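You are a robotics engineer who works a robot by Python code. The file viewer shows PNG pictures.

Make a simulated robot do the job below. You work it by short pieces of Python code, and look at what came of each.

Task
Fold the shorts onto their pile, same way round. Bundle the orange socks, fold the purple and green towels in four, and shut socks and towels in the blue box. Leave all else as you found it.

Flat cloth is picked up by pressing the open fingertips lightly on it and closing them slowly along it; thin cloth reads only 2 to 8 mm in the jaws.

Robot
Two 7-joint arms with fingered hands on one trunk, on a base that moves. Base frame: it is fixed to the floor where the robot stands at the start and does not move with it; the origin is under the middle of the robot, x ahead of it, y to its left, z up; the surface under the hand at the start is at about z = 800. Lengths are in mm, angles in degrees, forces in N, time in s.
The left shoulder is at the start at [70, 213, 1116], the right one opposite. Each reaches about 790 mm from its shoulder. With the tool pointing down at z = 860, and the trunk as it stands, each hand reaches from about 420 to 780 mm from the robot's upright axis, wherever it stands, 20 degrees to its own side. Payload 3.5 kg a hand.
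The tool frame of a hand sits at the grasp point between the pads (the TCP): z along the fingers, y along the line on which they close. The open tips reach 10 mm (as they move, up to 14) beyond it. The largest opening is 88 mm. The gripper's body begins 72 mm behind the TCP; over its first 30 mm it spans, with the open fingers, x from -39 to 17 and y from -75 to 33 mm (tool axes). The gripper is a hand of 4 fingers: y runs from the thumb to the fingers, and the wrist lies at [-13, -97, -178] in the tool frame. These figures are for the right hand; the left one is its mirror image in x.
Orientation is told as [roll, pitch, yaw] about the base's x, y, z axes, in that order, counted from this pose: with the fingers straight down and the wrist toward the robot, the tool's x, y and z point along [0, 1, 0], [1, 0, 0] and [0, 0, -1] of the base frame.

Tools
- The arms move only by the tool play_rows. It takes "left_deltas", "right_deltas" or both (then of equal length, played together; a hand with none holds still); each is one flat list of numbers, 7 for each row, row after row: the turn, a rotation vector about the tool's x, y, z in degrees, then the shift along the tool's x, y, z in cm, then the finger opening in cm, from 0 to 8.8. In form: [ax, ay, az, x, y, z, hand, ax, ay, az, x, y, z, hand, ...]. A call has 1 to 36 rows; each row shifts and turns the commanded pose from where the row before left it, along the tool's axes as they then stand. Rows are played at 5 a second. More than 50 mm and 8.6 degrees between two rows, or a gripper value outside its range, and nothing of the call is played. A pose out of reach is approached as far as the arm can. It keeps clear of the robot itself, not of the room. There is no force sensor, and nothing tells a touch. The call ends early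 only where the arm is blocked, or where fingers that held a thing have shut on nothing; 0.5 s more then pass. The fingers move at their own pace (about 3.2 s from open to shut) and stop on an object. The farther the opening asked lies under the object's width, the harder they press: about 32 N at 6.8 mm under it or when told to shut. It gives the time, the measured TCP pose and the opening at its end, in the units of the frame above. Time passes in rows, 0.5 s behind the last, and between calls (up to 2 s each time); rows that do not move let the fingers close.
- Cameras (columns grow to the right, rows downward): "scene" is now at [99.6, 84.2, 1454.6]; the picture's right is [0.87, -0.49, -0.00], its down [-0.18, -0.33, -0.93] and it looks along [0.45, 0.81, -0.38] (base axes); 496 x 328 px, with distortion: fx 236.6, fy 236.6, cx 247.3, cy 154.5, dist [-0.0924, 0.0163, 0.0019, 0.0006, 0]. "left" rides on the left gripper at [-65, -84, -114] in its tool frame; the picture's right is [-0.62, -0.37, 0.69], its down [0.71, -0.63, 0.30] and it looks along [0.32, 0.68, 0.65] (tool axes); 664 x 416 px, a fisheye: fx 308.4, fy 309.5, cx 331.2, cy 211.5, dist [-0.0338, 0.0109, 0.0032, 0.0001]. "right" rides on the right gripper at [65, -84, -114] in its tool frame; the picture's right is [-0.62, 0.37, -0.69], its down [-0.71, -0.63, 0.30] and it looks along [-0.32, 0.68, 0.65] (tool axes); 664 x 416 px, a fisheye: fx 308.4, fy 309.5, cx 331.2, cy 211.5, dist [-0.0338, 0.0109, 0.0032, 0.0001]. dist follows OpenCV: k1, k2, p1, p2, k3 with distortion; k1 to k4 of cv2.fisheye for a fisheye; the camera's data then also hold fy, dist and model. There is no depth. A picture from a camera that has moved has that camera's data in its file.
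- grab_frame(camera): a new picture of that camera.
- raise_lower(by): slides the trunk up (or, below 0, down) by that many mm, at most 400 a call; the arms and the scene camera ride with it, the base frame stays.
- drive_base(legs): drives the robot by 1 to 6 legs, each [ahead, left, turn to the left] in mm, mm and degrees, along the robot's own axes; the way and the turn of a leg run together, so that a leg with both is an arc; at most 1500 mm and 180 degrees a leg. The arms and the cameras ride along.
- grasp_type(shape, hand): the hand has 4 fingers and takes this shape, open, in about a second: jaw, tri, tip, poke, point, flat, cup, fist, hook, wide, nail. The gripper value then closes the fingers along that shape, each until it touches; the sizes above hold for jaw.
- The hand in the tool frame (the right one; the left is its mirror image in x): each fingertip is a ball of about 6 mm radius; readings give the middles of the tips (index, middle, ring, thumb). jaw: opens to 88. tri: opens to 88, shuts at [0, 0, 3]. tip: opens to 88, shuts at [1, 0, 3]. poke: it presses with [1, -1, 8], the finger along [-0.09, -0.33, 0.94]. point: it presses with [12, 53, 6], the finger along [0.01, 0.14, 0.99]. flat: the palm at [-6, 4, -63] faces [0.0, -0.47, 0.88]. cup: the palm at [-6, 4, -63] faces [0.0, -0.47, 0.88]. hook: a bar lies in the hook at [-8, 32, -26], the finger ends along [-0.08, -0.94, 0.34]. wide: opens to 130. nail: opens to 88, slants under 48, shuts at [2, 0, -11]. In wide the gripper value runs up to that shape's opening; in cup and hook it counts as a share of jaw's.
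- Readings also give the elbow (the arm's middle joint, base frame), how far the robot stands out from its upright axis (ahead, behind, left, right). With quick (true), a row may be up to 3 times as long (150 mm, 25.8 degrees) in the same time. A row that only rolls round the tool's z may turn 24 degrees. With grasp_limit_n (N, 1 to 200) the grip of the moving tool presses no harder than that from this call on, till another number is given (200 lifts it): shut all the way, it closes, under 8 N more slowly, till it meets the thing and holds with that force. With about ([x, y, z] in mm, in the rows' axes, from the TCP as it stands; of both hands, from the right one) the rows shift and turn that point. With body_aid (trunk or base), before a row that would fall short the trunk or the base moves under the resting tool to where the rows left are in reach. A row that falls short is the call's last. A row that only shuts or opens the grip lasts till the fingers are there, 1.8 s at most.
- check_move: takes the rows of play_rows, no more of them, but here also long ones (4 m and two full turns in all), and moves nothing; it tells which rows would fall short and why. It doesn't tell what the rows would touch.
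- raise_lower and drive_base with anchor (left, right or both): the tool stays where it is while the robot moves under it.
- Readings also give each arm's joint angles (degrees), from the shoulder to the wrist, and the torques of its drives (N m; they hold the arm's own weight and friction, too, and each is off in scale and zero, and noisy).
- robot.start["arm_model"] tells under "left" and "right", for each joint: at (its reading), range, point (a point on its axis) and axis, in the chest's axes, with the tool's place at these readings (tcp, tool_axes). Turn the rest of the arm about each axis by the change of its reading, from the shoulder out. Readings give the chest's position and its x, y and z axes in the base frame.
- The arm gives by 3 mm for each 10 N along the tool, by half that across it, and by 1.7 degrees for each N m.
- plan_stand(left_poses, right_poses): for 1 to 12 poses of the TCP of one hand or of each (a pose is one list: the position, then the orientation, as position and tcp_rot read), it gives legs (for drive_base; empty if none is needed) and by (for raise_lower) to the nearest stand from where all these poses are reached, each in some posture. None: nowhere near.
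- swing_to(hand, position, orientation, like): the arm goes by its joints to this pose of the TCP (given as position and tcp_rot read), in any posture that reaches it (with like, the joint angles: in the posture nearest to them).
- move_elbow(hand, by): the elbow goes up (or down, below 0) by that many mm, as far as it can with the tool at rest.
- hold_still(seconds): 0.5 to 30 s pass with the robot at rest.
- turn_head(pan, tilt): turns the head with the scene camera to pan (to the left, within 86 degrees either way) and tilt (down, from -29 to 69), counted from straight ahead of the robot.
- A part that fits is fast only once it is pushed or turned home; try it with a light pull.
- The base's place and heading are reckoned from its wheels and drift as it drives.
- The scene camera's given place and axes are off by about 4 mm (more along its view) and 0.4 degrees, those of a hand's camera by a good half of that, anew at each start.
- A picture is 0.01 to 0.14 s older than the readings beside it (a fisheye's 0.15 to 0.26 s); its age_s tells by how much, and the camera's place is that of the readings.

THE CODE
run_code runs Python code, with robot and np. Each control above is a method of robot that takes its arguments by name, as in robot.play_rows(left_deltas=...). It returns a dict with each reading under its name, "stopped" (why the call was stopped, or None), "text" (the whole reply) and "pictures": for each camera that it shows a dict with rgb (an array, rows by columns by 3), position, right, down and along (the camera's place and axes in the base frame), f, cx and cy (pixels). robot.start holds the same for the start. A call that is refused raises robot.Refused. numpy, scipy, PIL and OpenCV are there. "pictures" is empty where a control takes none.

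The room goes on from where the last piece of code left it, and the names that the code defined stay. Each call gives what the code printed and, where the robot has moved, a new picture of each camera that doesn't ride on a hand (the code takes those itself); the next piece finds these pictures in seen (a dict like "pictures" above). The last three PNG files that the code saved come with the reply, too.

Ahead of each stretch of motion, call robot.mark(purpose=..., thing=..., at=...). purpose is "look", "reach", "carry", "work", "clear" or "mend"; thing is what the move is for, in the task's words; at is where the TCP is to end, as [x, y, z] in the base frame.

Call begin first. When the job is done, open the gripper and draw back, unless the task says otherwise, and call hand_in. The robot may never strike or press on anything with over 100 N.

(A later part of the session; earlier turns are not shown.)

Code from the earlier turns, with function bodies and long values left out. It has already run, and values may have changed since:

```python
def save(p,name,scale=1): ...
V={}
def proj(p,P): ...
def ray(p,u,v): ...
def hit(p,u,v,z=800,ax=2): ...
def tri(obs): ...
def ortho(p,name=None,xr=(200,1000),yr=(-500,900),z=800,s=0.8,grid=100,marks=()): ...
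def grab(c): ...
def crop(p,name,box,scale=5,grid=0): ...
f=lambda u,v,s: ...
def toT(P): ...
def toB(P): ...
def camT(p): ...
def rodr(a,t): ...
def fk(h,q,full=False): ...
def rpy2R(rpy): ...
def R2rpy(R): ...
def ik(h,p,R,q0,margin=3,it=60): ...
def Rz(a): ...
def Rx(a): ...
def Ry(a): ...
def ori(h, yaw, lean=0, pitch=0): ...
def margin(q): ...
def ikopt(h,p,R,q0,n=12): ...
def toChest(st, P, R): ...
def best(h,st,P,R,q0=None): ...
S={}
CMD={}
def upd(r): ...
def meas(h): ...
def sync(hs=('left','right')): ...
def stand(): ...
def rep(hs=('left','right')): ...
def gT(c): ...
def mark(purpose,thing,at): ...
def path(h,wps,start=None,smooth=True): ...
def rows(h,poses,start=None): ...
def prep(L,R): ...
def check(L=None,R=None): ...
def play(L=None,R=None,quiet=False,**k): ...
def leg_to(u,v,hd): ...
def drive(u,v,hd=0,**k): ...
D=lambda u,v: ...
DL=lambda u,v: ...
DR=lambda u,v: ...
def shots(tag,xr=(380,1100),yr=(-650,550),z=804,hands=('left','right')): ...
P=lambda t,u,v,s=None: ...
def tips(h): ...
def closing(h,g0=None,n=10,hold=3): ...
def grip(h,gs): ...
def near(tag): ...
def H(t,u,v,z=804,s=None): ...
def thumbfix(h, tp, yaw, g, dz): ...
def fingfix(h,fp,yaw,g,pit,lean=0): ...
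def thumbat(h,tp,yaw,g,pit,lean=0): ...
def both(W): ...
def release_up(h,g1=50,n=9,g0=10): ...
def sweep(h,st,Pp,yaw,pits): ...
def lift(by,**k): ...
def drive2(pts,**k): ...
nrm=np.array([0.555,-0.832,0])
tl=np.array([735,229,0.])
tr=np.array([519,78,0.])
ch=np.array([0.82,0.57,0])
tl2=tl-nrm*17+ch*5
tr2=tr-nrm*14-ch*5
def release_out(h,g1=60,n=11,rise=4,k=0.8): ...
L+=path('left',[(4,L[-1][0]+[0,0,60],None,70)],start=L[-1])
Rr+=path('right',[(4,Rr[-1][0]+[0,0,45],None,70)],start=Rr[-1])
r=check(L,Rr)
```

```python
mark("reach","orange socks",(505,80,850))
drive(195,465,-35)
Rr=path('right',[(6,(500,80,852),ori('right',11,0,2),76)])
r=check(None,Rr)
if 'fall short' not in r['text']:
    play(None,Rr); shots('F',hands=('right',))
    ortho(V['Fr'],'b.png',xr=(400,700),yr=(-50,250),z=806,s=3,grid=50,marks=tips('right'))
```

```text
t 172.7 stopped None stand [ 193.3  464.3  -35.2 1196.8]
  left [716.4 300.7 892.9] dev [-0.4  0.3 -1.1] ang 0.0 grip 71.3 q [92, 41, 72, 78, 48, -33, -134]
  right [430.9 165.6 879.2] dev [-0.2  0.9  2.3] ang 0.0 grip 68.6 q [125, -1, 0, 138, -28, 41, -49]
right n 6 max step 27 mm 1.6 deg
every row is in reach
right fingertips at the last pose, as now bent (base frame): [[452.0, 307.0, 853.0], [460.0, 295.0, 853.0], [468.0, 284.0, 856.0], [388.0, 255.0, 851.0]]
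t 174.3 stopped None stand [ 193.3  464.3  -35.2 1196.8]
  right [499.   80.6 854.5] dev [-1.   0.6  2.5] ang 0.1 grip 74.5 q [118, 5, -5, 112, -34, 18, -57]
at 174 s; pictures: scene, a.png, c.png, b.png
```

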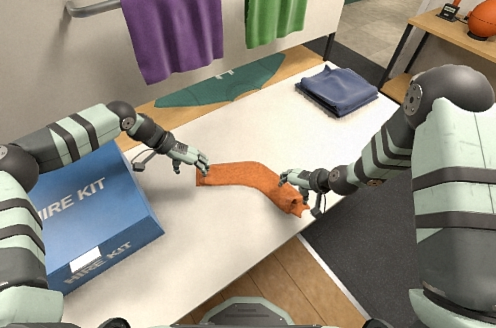

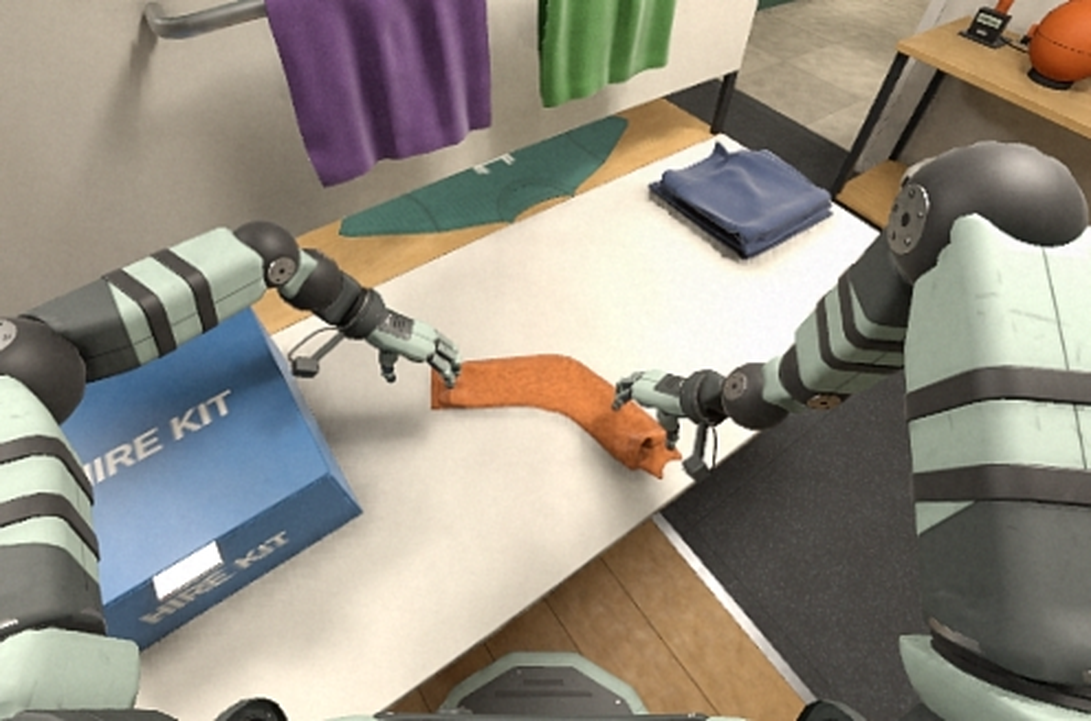

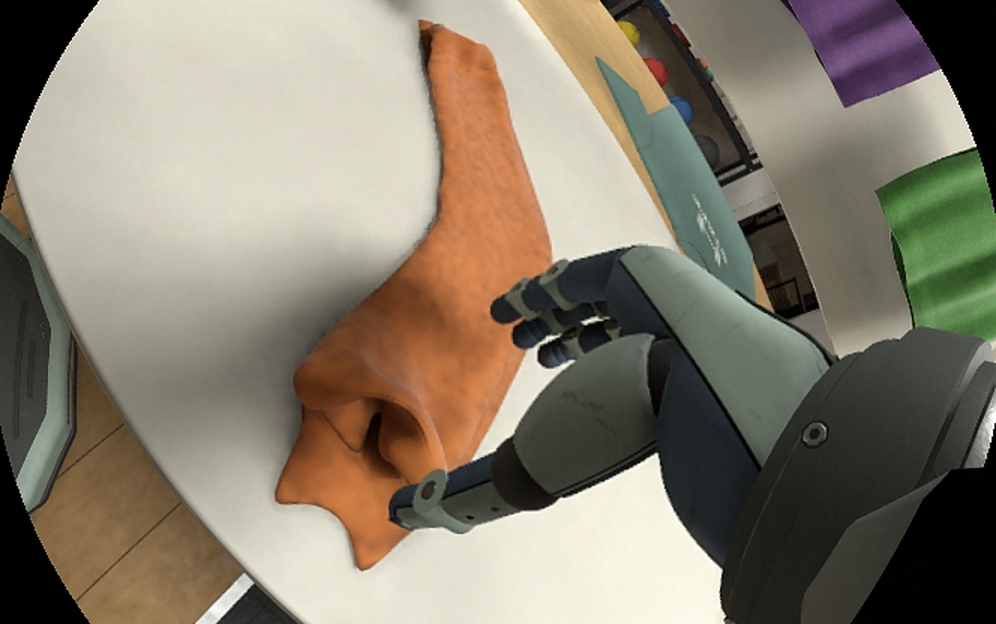

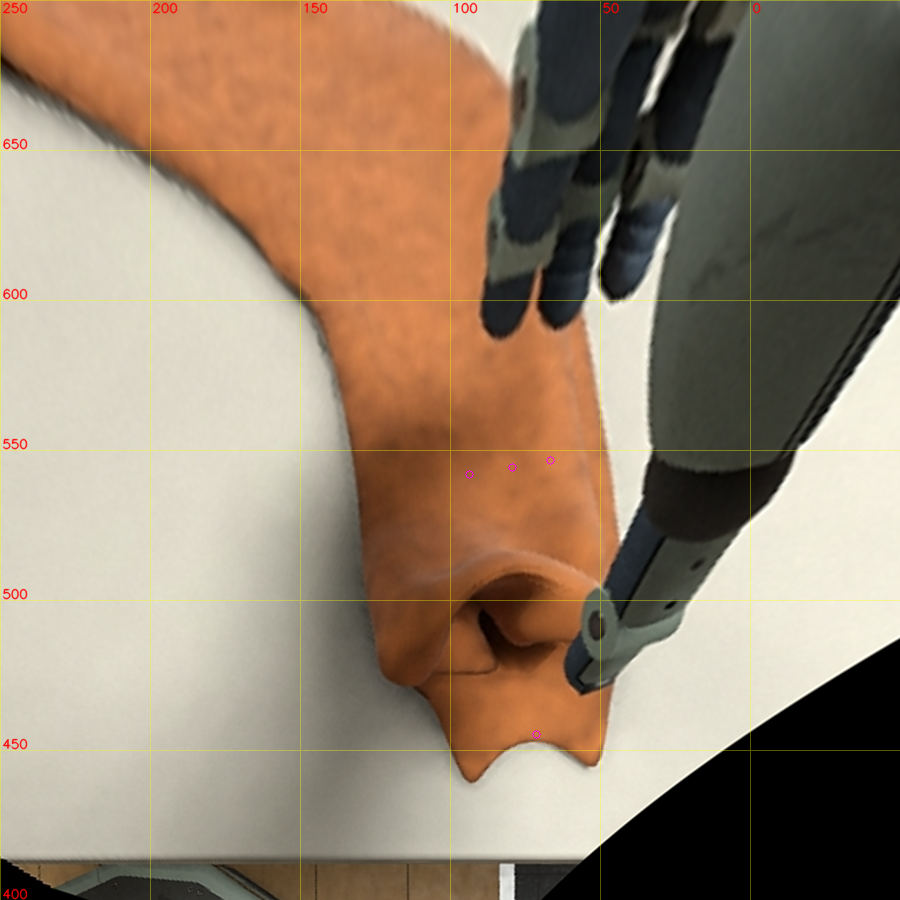

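```python
def dirv(yaw): return np.array([np.cos(np.radians(yaw)),np.sin(np.radians(yaw)),0])
p0=np.array([500,84,805.5]); yw=10
play(None,path('right',[(4,p0+[0,0,6],ori('right',yw,0,2),66),(2,p0,None,None)]))
mark("work","orange socks",p0)
try: play(None,grip('right',[50,35,20,0,0]),grasp_limit_n=7)
except RuntimeError: pass
print(S['right_fingertips'])
def rs(tag):
    V[tag]=gT('scene'); V[tag+'r']=gT('right'); V[tag+'l']=gT('left'); save(V[tag+'r'],'a.png',1.5); save(V[tag+'l'],'b.png',1.5)
rs('G')
```

```text
t 175.9 stopped None stand [ 193.3  464.3  -35.2 1196.9]
  right [499.8  84.9 810.1] dev [-0.2  0.9  4.6] ang 0.4 grip 66.6 q [109, 5, -4, 107, -34, 22, -57]
t 178.1 stopped None stand [ 193.3  464.3  -35.2 1196.8]
  right [500.2  85.3 810. ] dev [0.2 1.3 4.5] ang 0.2 grip 25.4 q [109, 5, -4, 107, -34, 22, -57]
[[4.9, 16.0, 2.8], [-8.9, 17.8, 2.1], [-23.3, 15.2, 0.4], [1.2, -12.2, 1.2]]
at 179 s; pictures: scene, a.png, b.png
```

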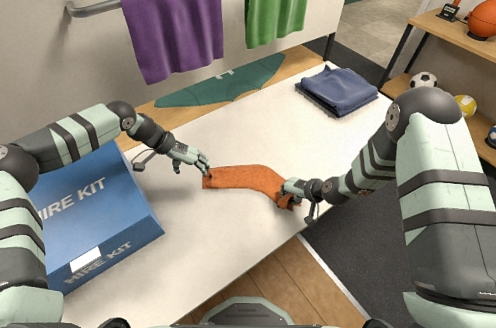

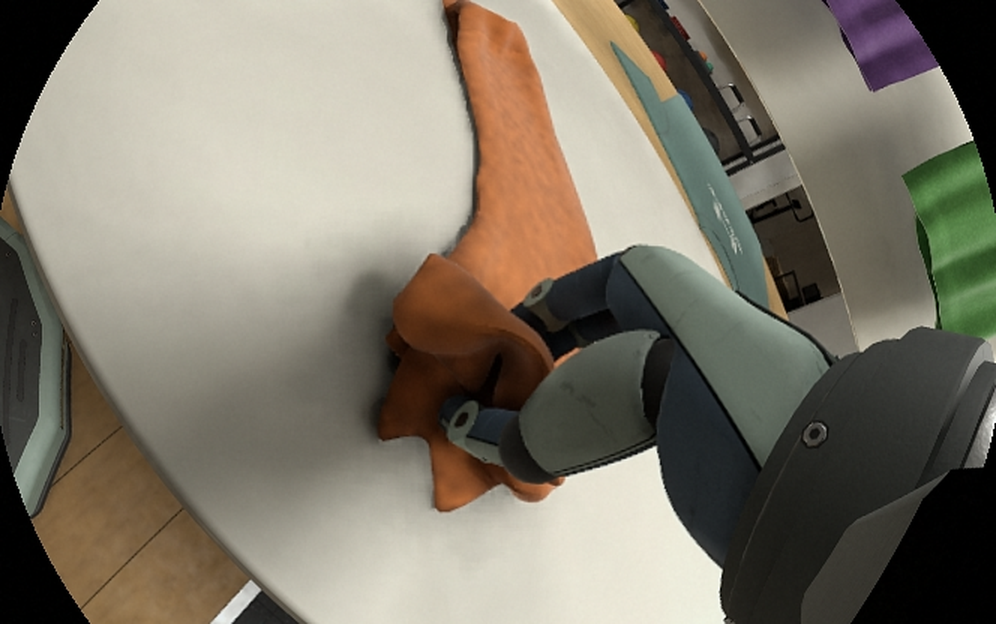

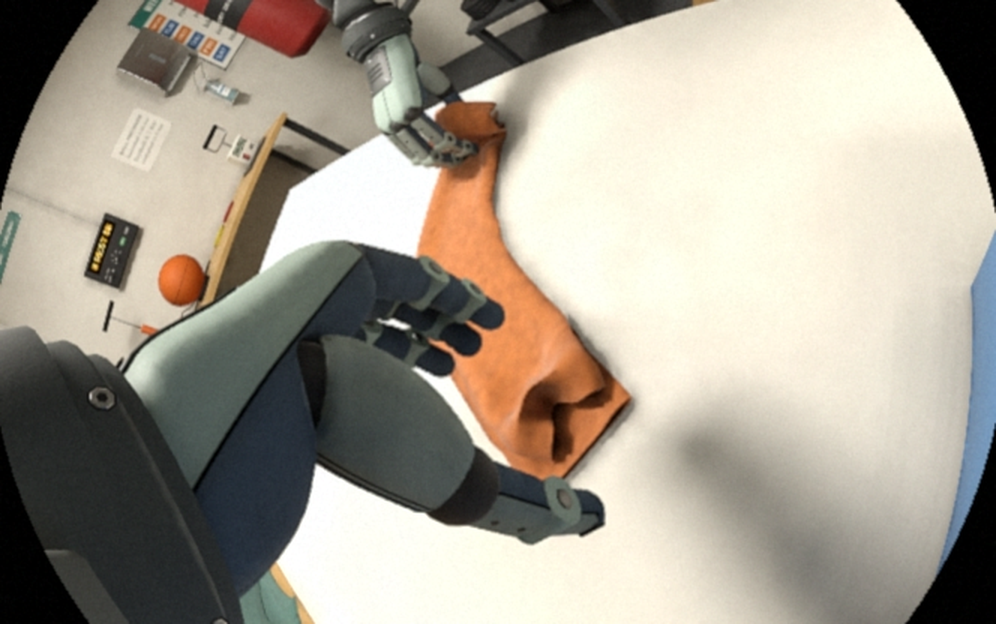

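```python
d=dirv(yw); b=np.array([p0[0],p0[1],0])
Rr=path('right',[(3,b+[0,0,813],None,0),(3,b+d*2+[0,0,828],ori('right',yw,0,-12),0),(4,b+d*20+[0,0,842],ori('right',yw,0,-38),0),(4,b+d*48+[0,0,833],ori('right',yw,0,-60),0)])
r=check(None,Rr)
if 'fall short' not in r['text']:
    mark("work","orange socks",Rr[-1][0]); play(None,Rr); print(S['right_fingertips']); rs('G'); crop(V['G'],'c.png',(220,130,360,240),6)
```

```text
right n 14 max step 10 mm 6.5 deg
every row is in reach
right fingertips at the last pose, as now bent (base frame): [[460.0, 316.0, 824.0], [469.0, 305.0, 823.0], [477.0, 293.0, 827.0], [456.0, 308.0, 842.0]]
t 182.7 stopped None stand [ 193.2  464.3  -35.2 1196.9]
  right [545.8  92.8 835.3] dev [-1.5  0.5  2.3] ang 0.3 grip 9.4 q [92, -23, -7, 43, 4, -70, -28]
[[4.9, 8.9, 3.3], [-10.6, 9.1, 2.7], [-22.3, 5.3, -0.1], [0.1, -8.3, 1.3]]
at 183 s; pictures: scene, a.png, b.png, c.png
```

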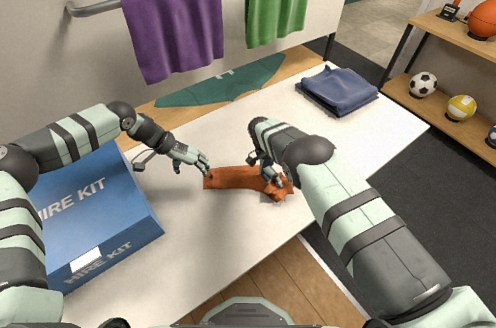

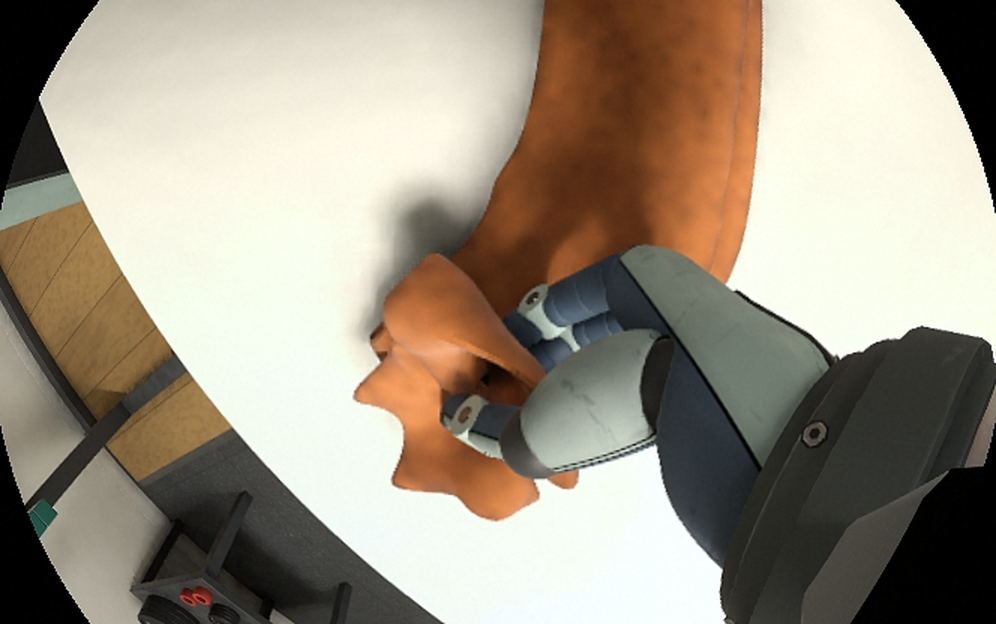

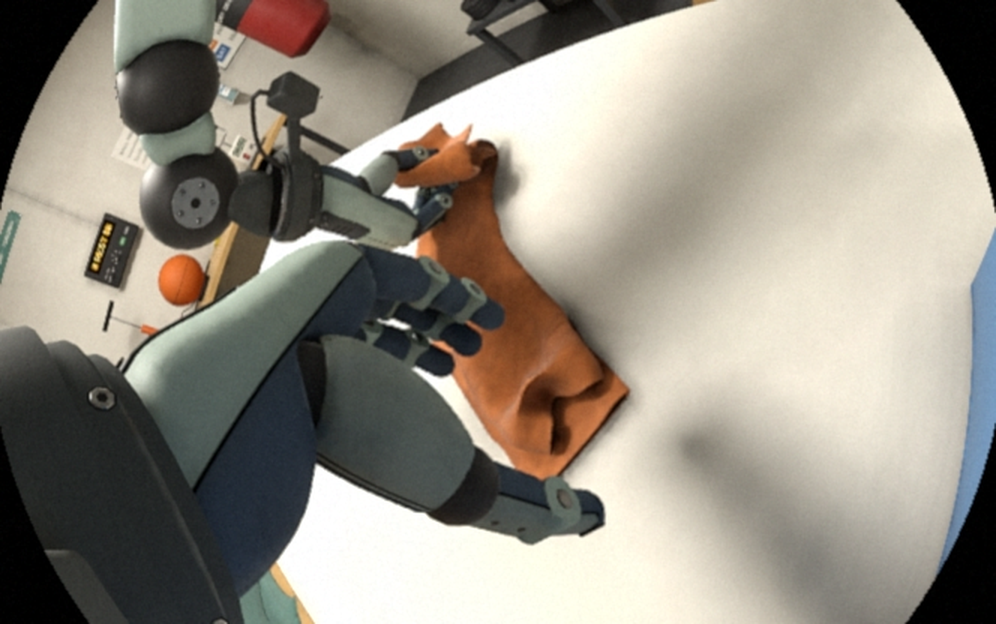

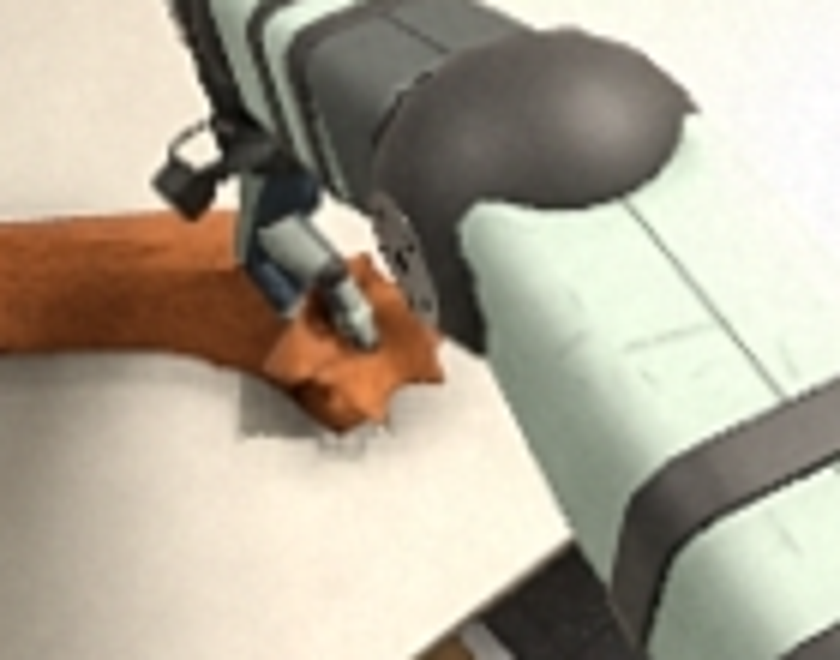

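```python
def rel_fingers(h,yaw,pit0,pit1,slide=42,g1=50,drop=3,g0=10,n=8):
    p,R,g=CMD[h]; ft=p+R@np.array([0,(g0+12)/2,3]); out=[]
    for gg in np.linspace(g0+5,g1,n):
        f_=ft+[0,0,-drop*(gg-g0)/(g1-g0)]; out.append((f_-R@np.array([0,(gg+12)/2,3]),R,gg))
    a=fingfix(h,f_+dirv(yaw)*slide,yaw,g1,pit1); b=fingfix(h,f_+dirv(yaw)*(slide+8)+[0,0,35],yaw,75,pit1+25)
    return out+path(h,[(5,*a),(4,*b)],start=out[-1])
Rr=rel_fingers('right',yw,-60,-50)
r=check(None,Rr)
if 'fall short' not in r['text']:
    mark("clear","orange socks",Rr[-1][0]); play(None,Rr); rs('G'); crop(V['G'],'c.png',(220,130,360,240),6)
```

```text
right n 17 max step 11 mm 6.3 deg
every row is in reach
right fingertips at the last pose, as now bent (base frame): [[474.0, 326.0, 871.0], [483.0, 314.0, 872.0], [488.0, 301.0, 875.0], [465.0, 314.0, 880.0]]
t 186.8 stopped None stand [ 193.3  464.3  -35.2 1196.8]
  right [560.4  96.2 877.8] dev [-1.4  1.3  2.7] ang 0.3 grip 75.2 q [120, -12, 5, 89, -8, -20, -29]
at 187 s; pictures: scene, a.png, b.png, c.png
```

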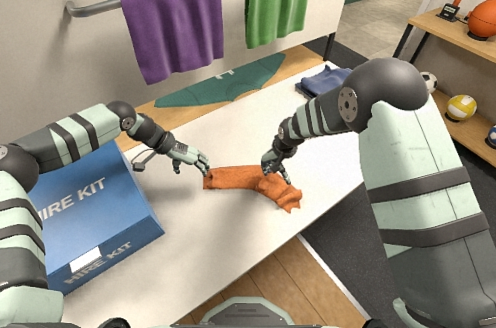

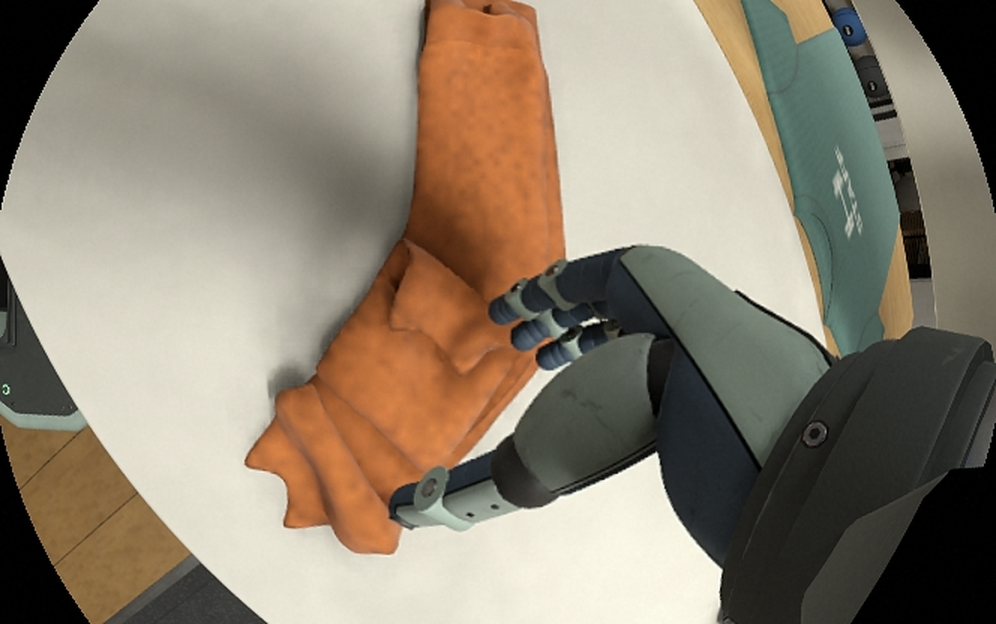

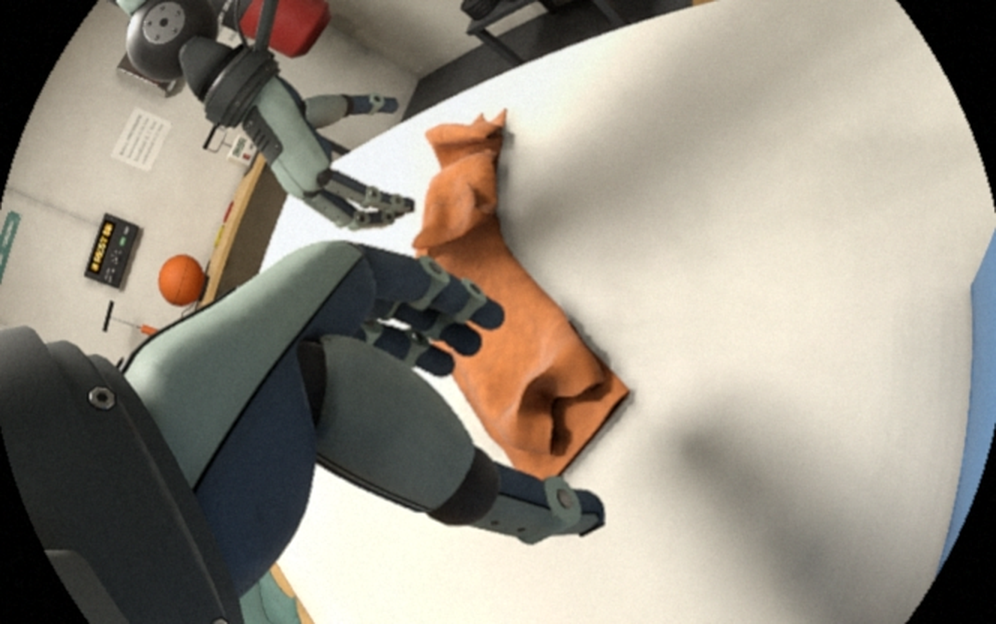

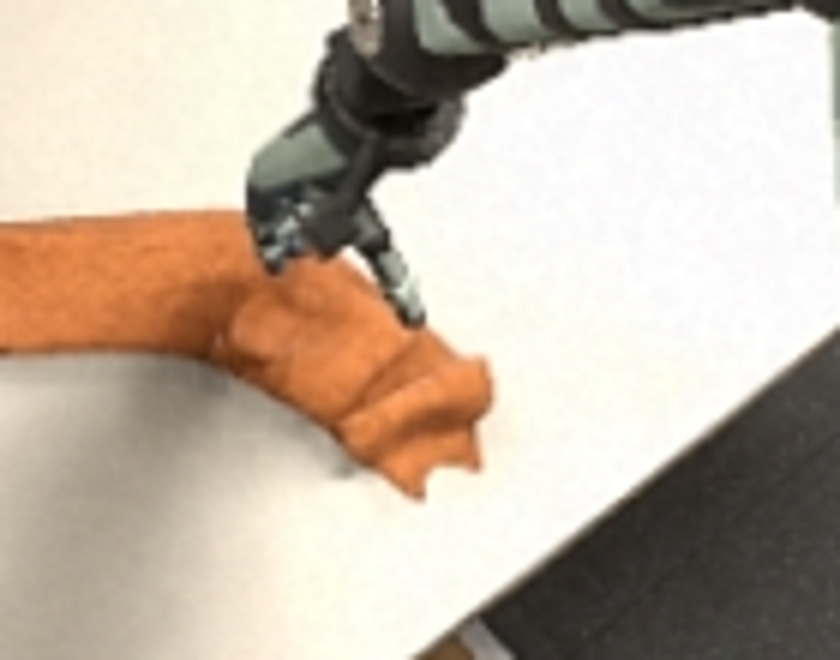

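```python
ortho(V['Gr'],'a.png',xr=(400,700),yr=(-50,250),z=803,s=3,grid=50)
ortho(V['G'],'b.png',xr=(400,800),yr=(-50,350),z=806,s=2.2,grid=50)
for nm,obs in [('toeL',[P('Gr',247,462),P('Gl',507,108)]),('humpL',[P('Gr',283,392),P('Gl',500,132)]),('Btoe L',[P('Gr',405,238),P('Gl',495,216)]),('humpR',[P('Gr',393,550),P('Gl',428,132)])]: print(nm,*tri(obs))
```

```text
toeL [475.2 111.4 804. ] [1.1, 1.1]
humpL [511.1 126.8 812.4] [2.5, 2.5]
Btoe L [595.  152.6 811.3] [0.3, 0.3]
humpR [504.8  47.6 836.4] [2.3, 2.3]
at 187 s; pictures: a.png, b.png
```

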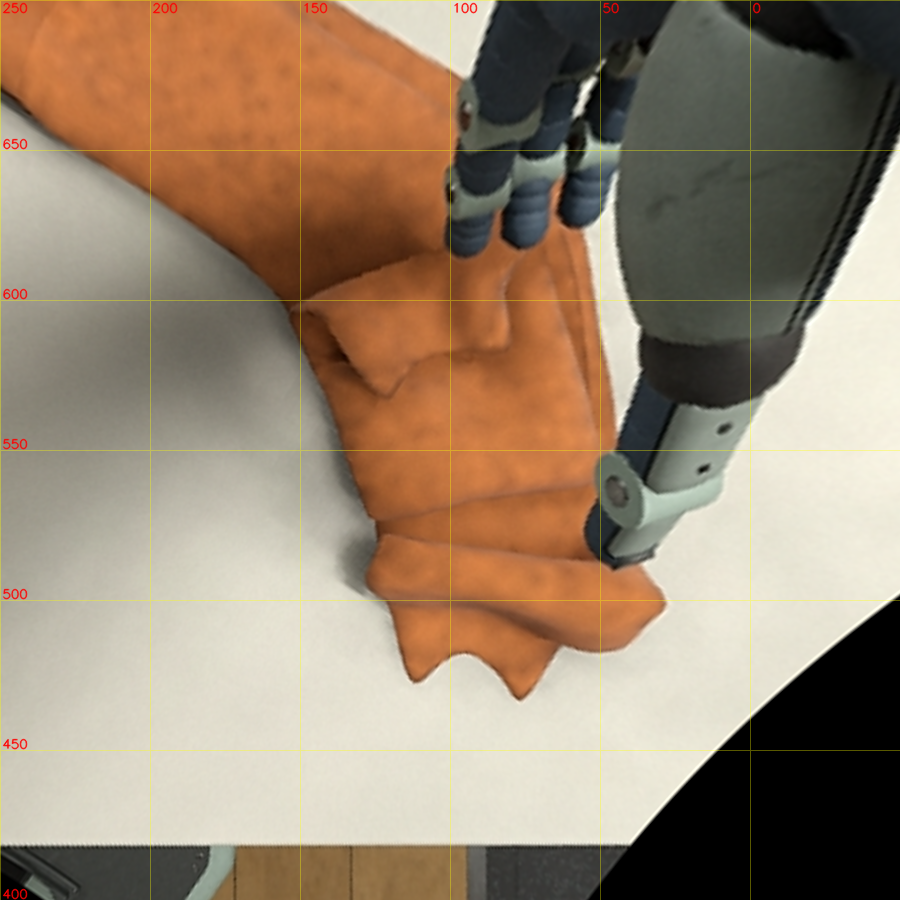

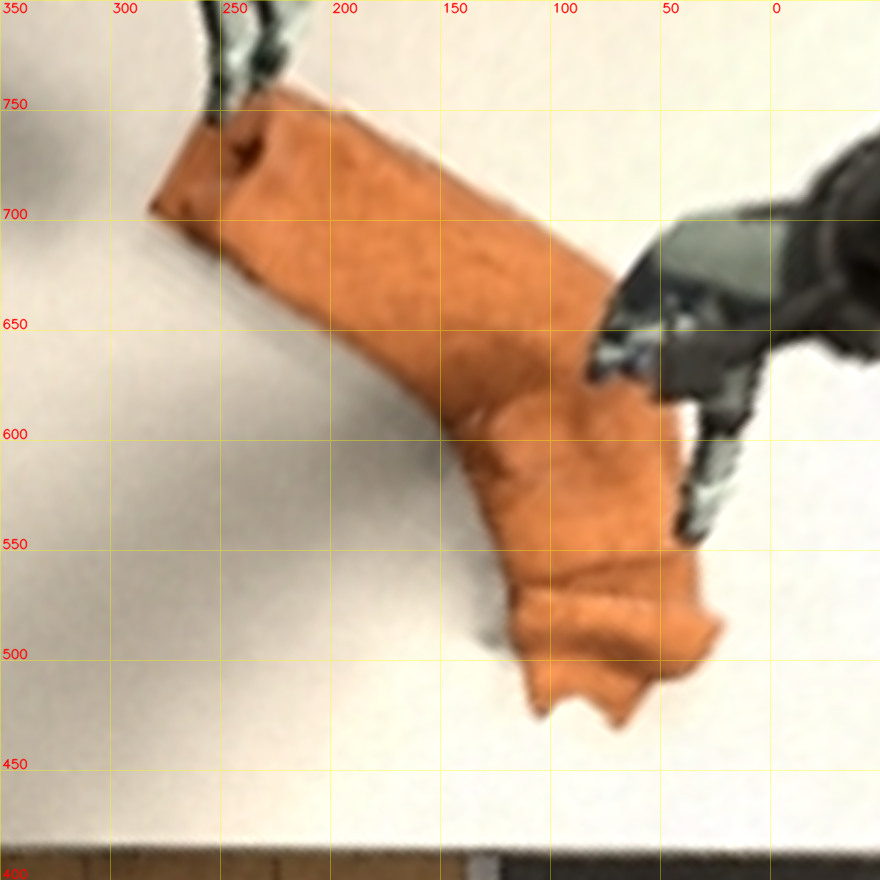

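```python
yw=6
a=thumbat('right',(458,92,830),yw,40,32); b=thumbat('right',(466,93,805),yw,40,38); c=thumbat('right',(503,97,805),yw,36,40)
Rr=path('right',[(9,*a),(3,*b),(6,*c)])
r=check(None,Rr)
if 'fall short' not in r['text']:
    mark("mend","orange socks",Rr[-1][0]); play(None,Rr); print(S['right_fingertips']); rs('G'); crop(V['G'],'c.png',(220,130,360,240),6)
```

```text
right n 18 max step 14 mm 6.3 deg
every row is in reach
right fingertips at the last pose, as now bent (base frame): [[460.0, 326.0, 849.0], [468.0, 313.0, 849.0], [473.0, 301.0, 851.0], [405.0, 287.0, 795.0]]
t 191.4 stopped None stand [ 193.3  464.3  -35.2 1196. ]
  right [518.6  99.2 824.9] dev [-1.4  0.4  2.9] ang 0.3 grip 35.5 q [80, 34, 18, 100, -69, 20, -105]
[[4.9, 23.6, 3.9], [-9.0, 23.3, 3.4], [-23.3, 24.2, 1.6], [-0.4, -25.3, 2.2]]
at 191 s; pictures: scene, a.png, b.png, c.png
```

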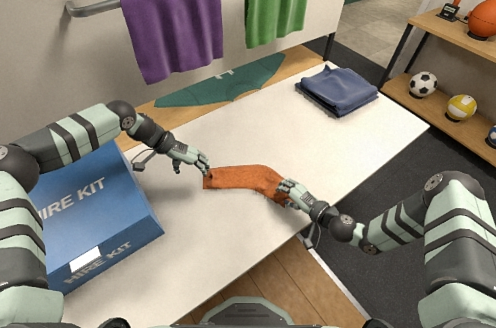

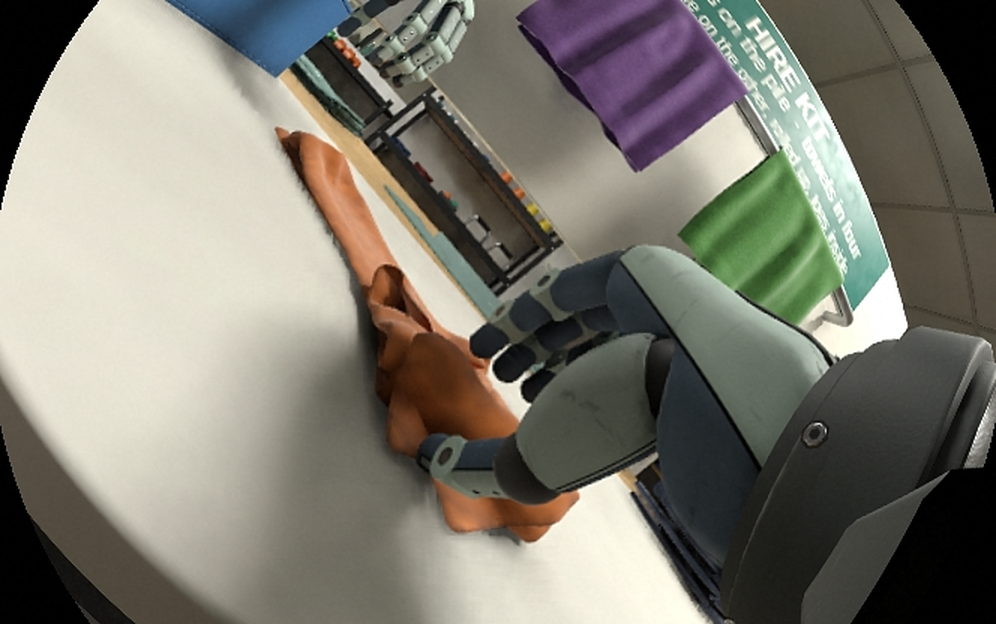

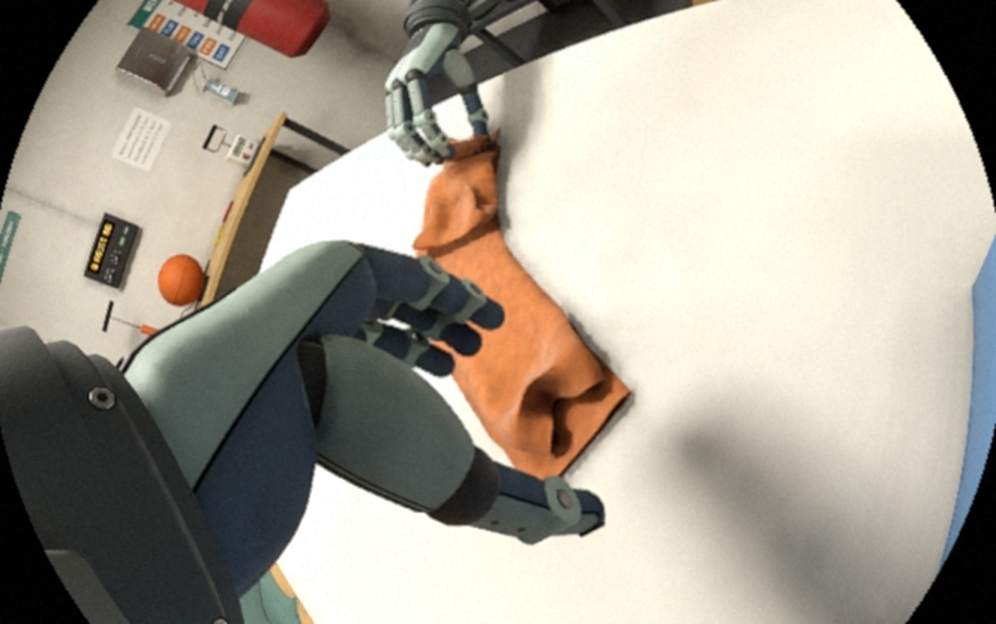

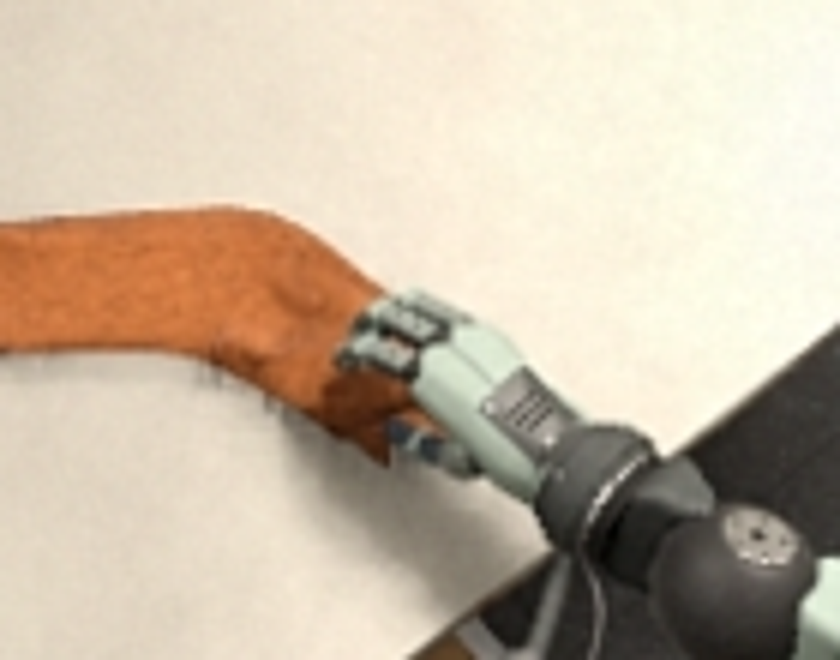

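```python
def span_pose(h,tp,fp,yaw):
    tp=np.array(tp,float);fp=np.array(fp,float); dd=fp-tp; L_=np.linalg.norm(dd); pit=np.degrees(np.arcsin((dd[2]+1)/L_)); R=ori(h,yaw,0,pit)
    return ((tp+fp)/2-R[:,2]*2.5,R,max(L_-12,0))
a=span_pose('right',(503,97,804),(548,102,808),yw); print(a[0],a[2])
mark("work","orange socks",a[0])
play(None,path('right',[(6,*a)]))
b=(a[0]+dirv(yw)*4+[0,0,1],ori('right',yw,0,14),0)
try: play(None,path('right',[(8,*b)])+[b]*3,grasp_limit_n=7)
except RuntimeError: pass
print(S['right_fingertips']); rs('G'); crop(V['G'],'c.png',(220,130,360,240),6)
```

```text
[525.2  99.5 808.5] 33.45327270945405
t 193.1 stopped None stand [ 193.3  464.3  -35.2 1195.9]
  right [525.  100.3 812. ] dev [-0.3  0.8  3.5] ang 0.2 grip 32.6 q [105, 21, 17, 108, -17, 25, -66]
t 195.8 stopped None stand [ 193.2  464.3  -35.2 1195.9]
  right [528.6 101.  813.5] dev [-0.6  1.1  4. ] ang 0.2 grip 0.0 q [101, 24, 16, 108, -29, 28, -76]
[[4.1, 5.4, 4.5], [-9.2, 4.4, 4.2], [-23.4, -1.2, 1.3], [-0.5, -10.3, 3.7]]
at 196 s; pictures: scene, a.png, b.png, c.png
```

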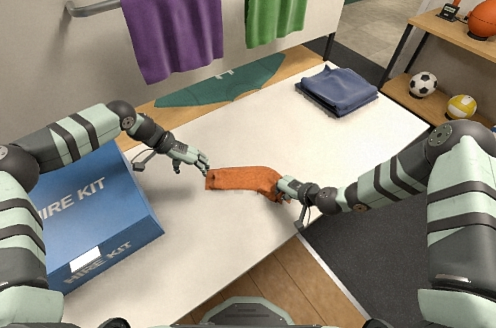

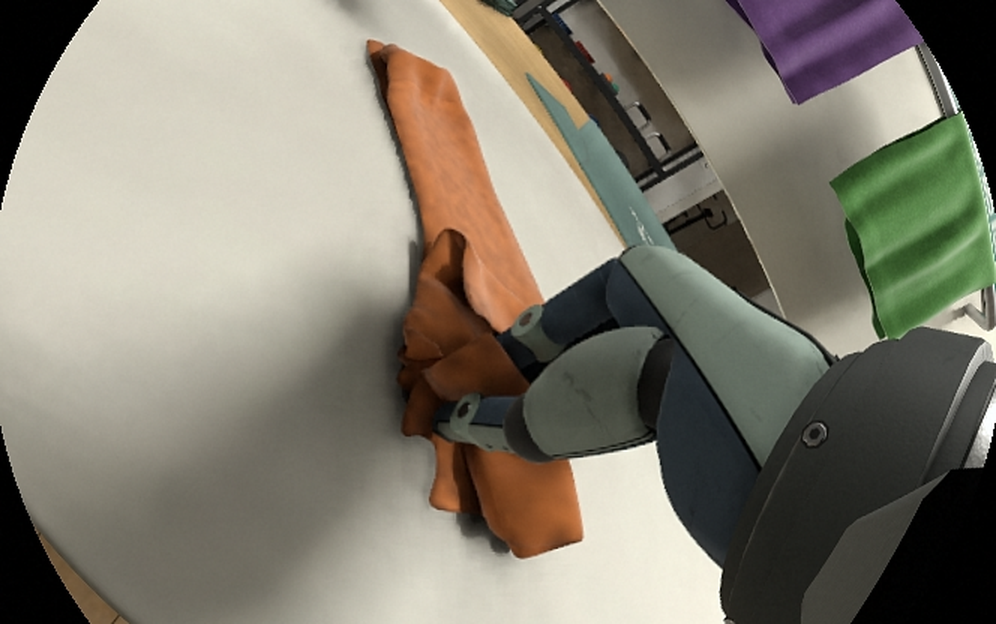

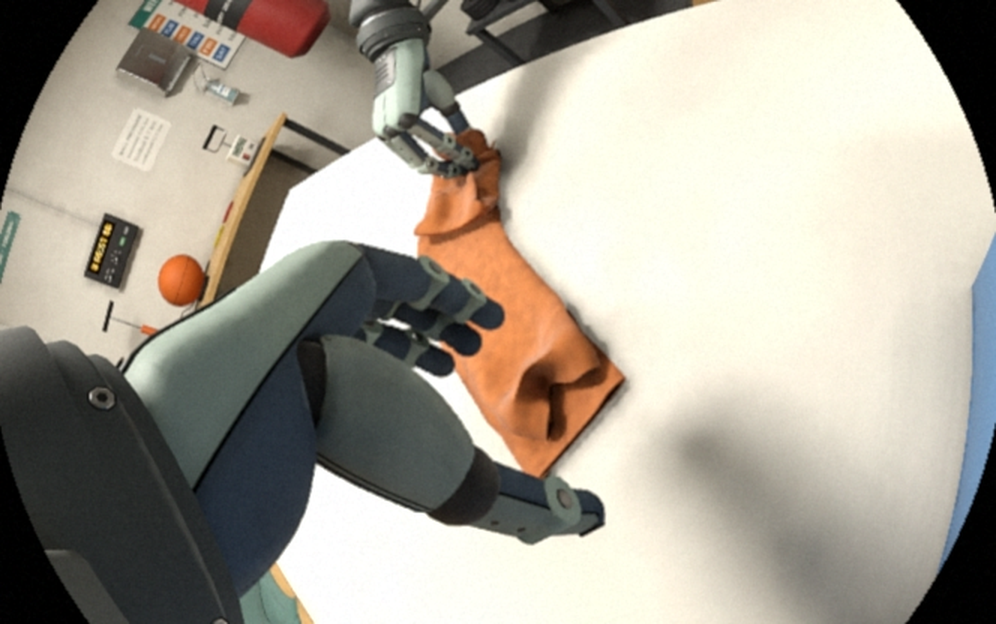

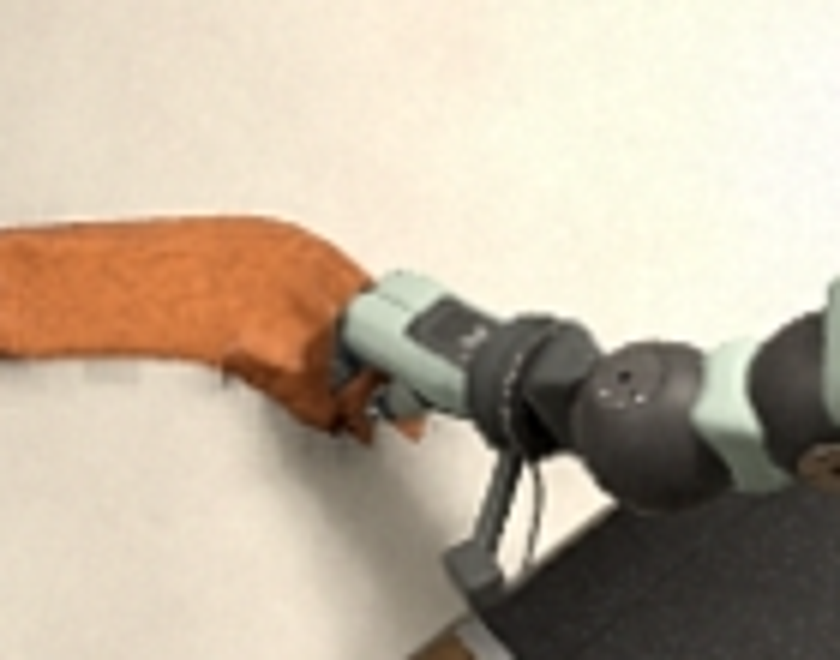

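```python
Rr=path('right',[(3,(531,101,830),ori('right',8,0,5),0),(4,(556,109,856),ori('right',12,0,-18),0),(5,(598,124,843),ori('right',18,0,-42),0)])
r=check(None,Rr)
if 'fall short' not in r['text']:
    mark("work","orange socks",Rr[-1][0]); play(None,Rr); print(S['right_fingertips']); rs('G'); crop(V['G'],'c.png',(220,130,360,240),6)
```

```text
right n 12 max step 12 mm 5.8 deg
every row is in reach
right fingertips at the last pose, as now bent (base frame): [[490.0, 364.0, 840.0], [500.0, 353.0, 840.0], [508.0, 341.0, 846.0], [485.0, 353.0, 850.0]]
t 199.4 stopped None stand [ 193.3  464.3  -35.2 1197.3]
  right [597.6 124.8 846. ] dev [-0.4  0.8  3. ] ang 0.2 grip 0.0 q [101, -20, 15, 54, 21, -49, -47]
[[3.7, 4.6, 3.5], [-10.0, 3.8, 3.8], [-23.4, -1.2, 1.3], [-0.5, -10.3, 3.7]]
at 199 s; pictures: scene, a.png, b.png, c.png
```

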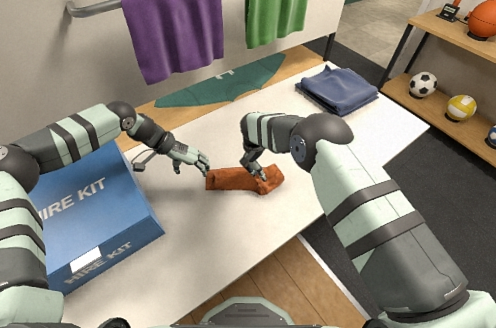

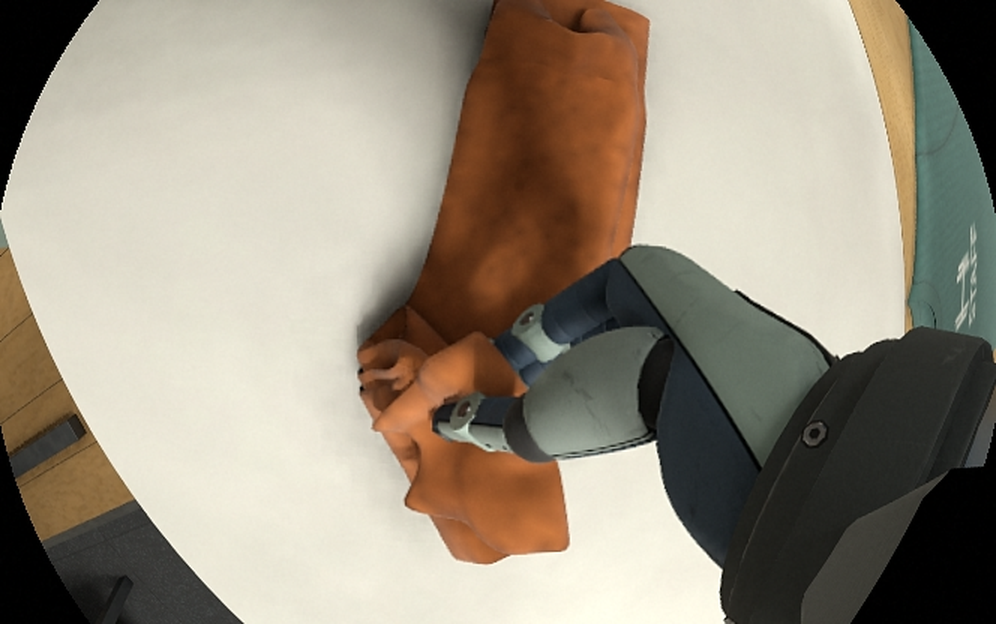

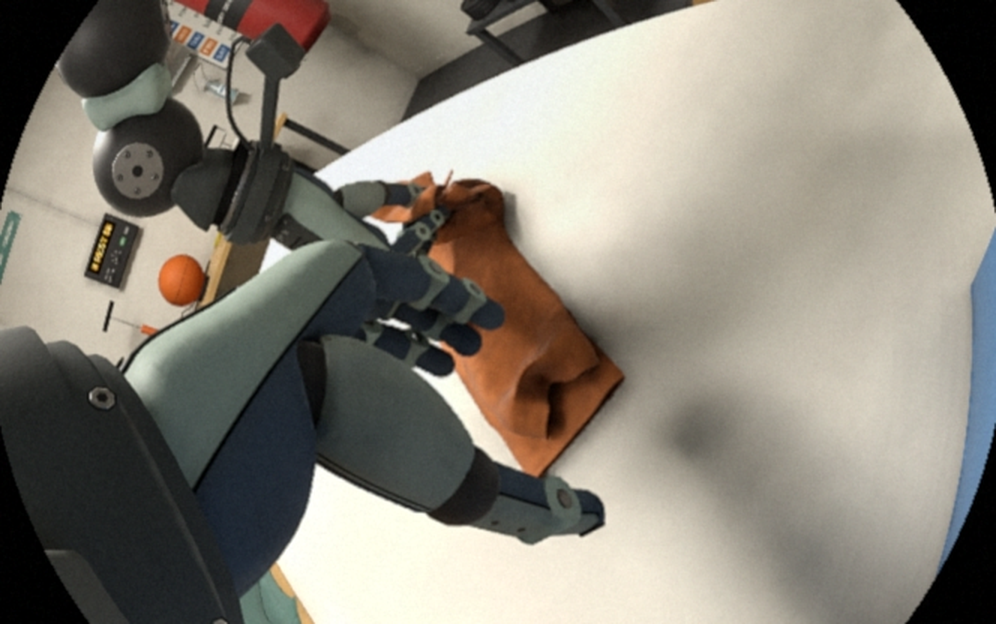

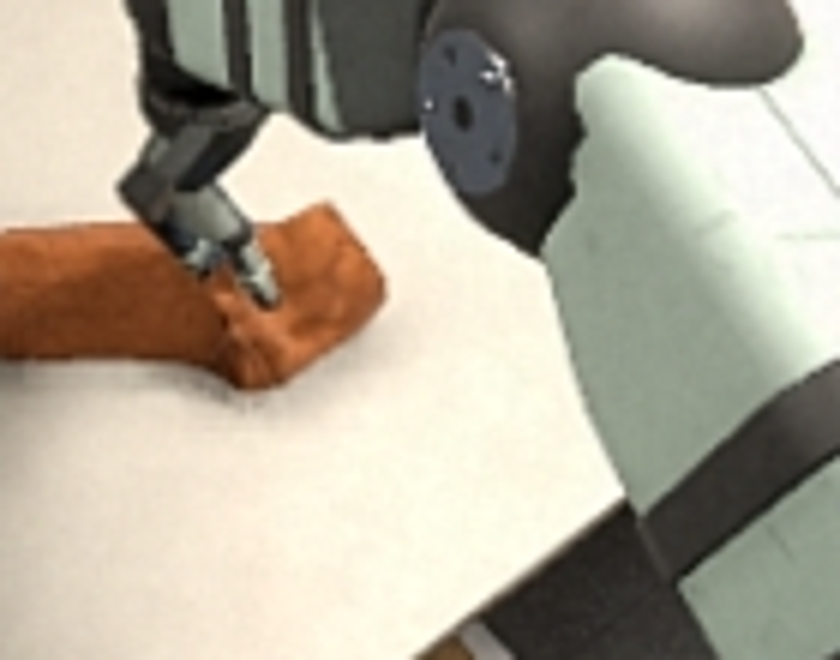

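```python
Rr=rel_fingers('right',22,-42,-36,slide=36,g1=46,drop=14,g0=2)
r=check(None,Rr)
if 'fall short' not in r['text']:
    mark("clear","orange socks",Rr[-1][0]); play(None,Rr); rs('G'); ortho(V['Gr'],'c.png',xr=(480,780),yr=(0,330),z=815,s=3,grid=50)
```

```text
right n 17 max step 10 mm 6.3 deg
every row is in reach
right fingertips at the last pose, as now bent (base frame): [[497.0, 369.0, 866.0], [506.0, 358.0, 867.0], [513.0, 345.0, 870.0], [489.0, 355.0, 869.0]]
t 203.3 stopped None stand [ 193.3  464.3  -35.2 1197.2]
  right [601.4 126.7 871.6] dev [-1.3  1.   3.3] ang 0.1 grip 74.2 q [114, 2, 24, 88, 2, -11, -53]
at 203 s; pictures: scene, a.png, b.png, c.png
```

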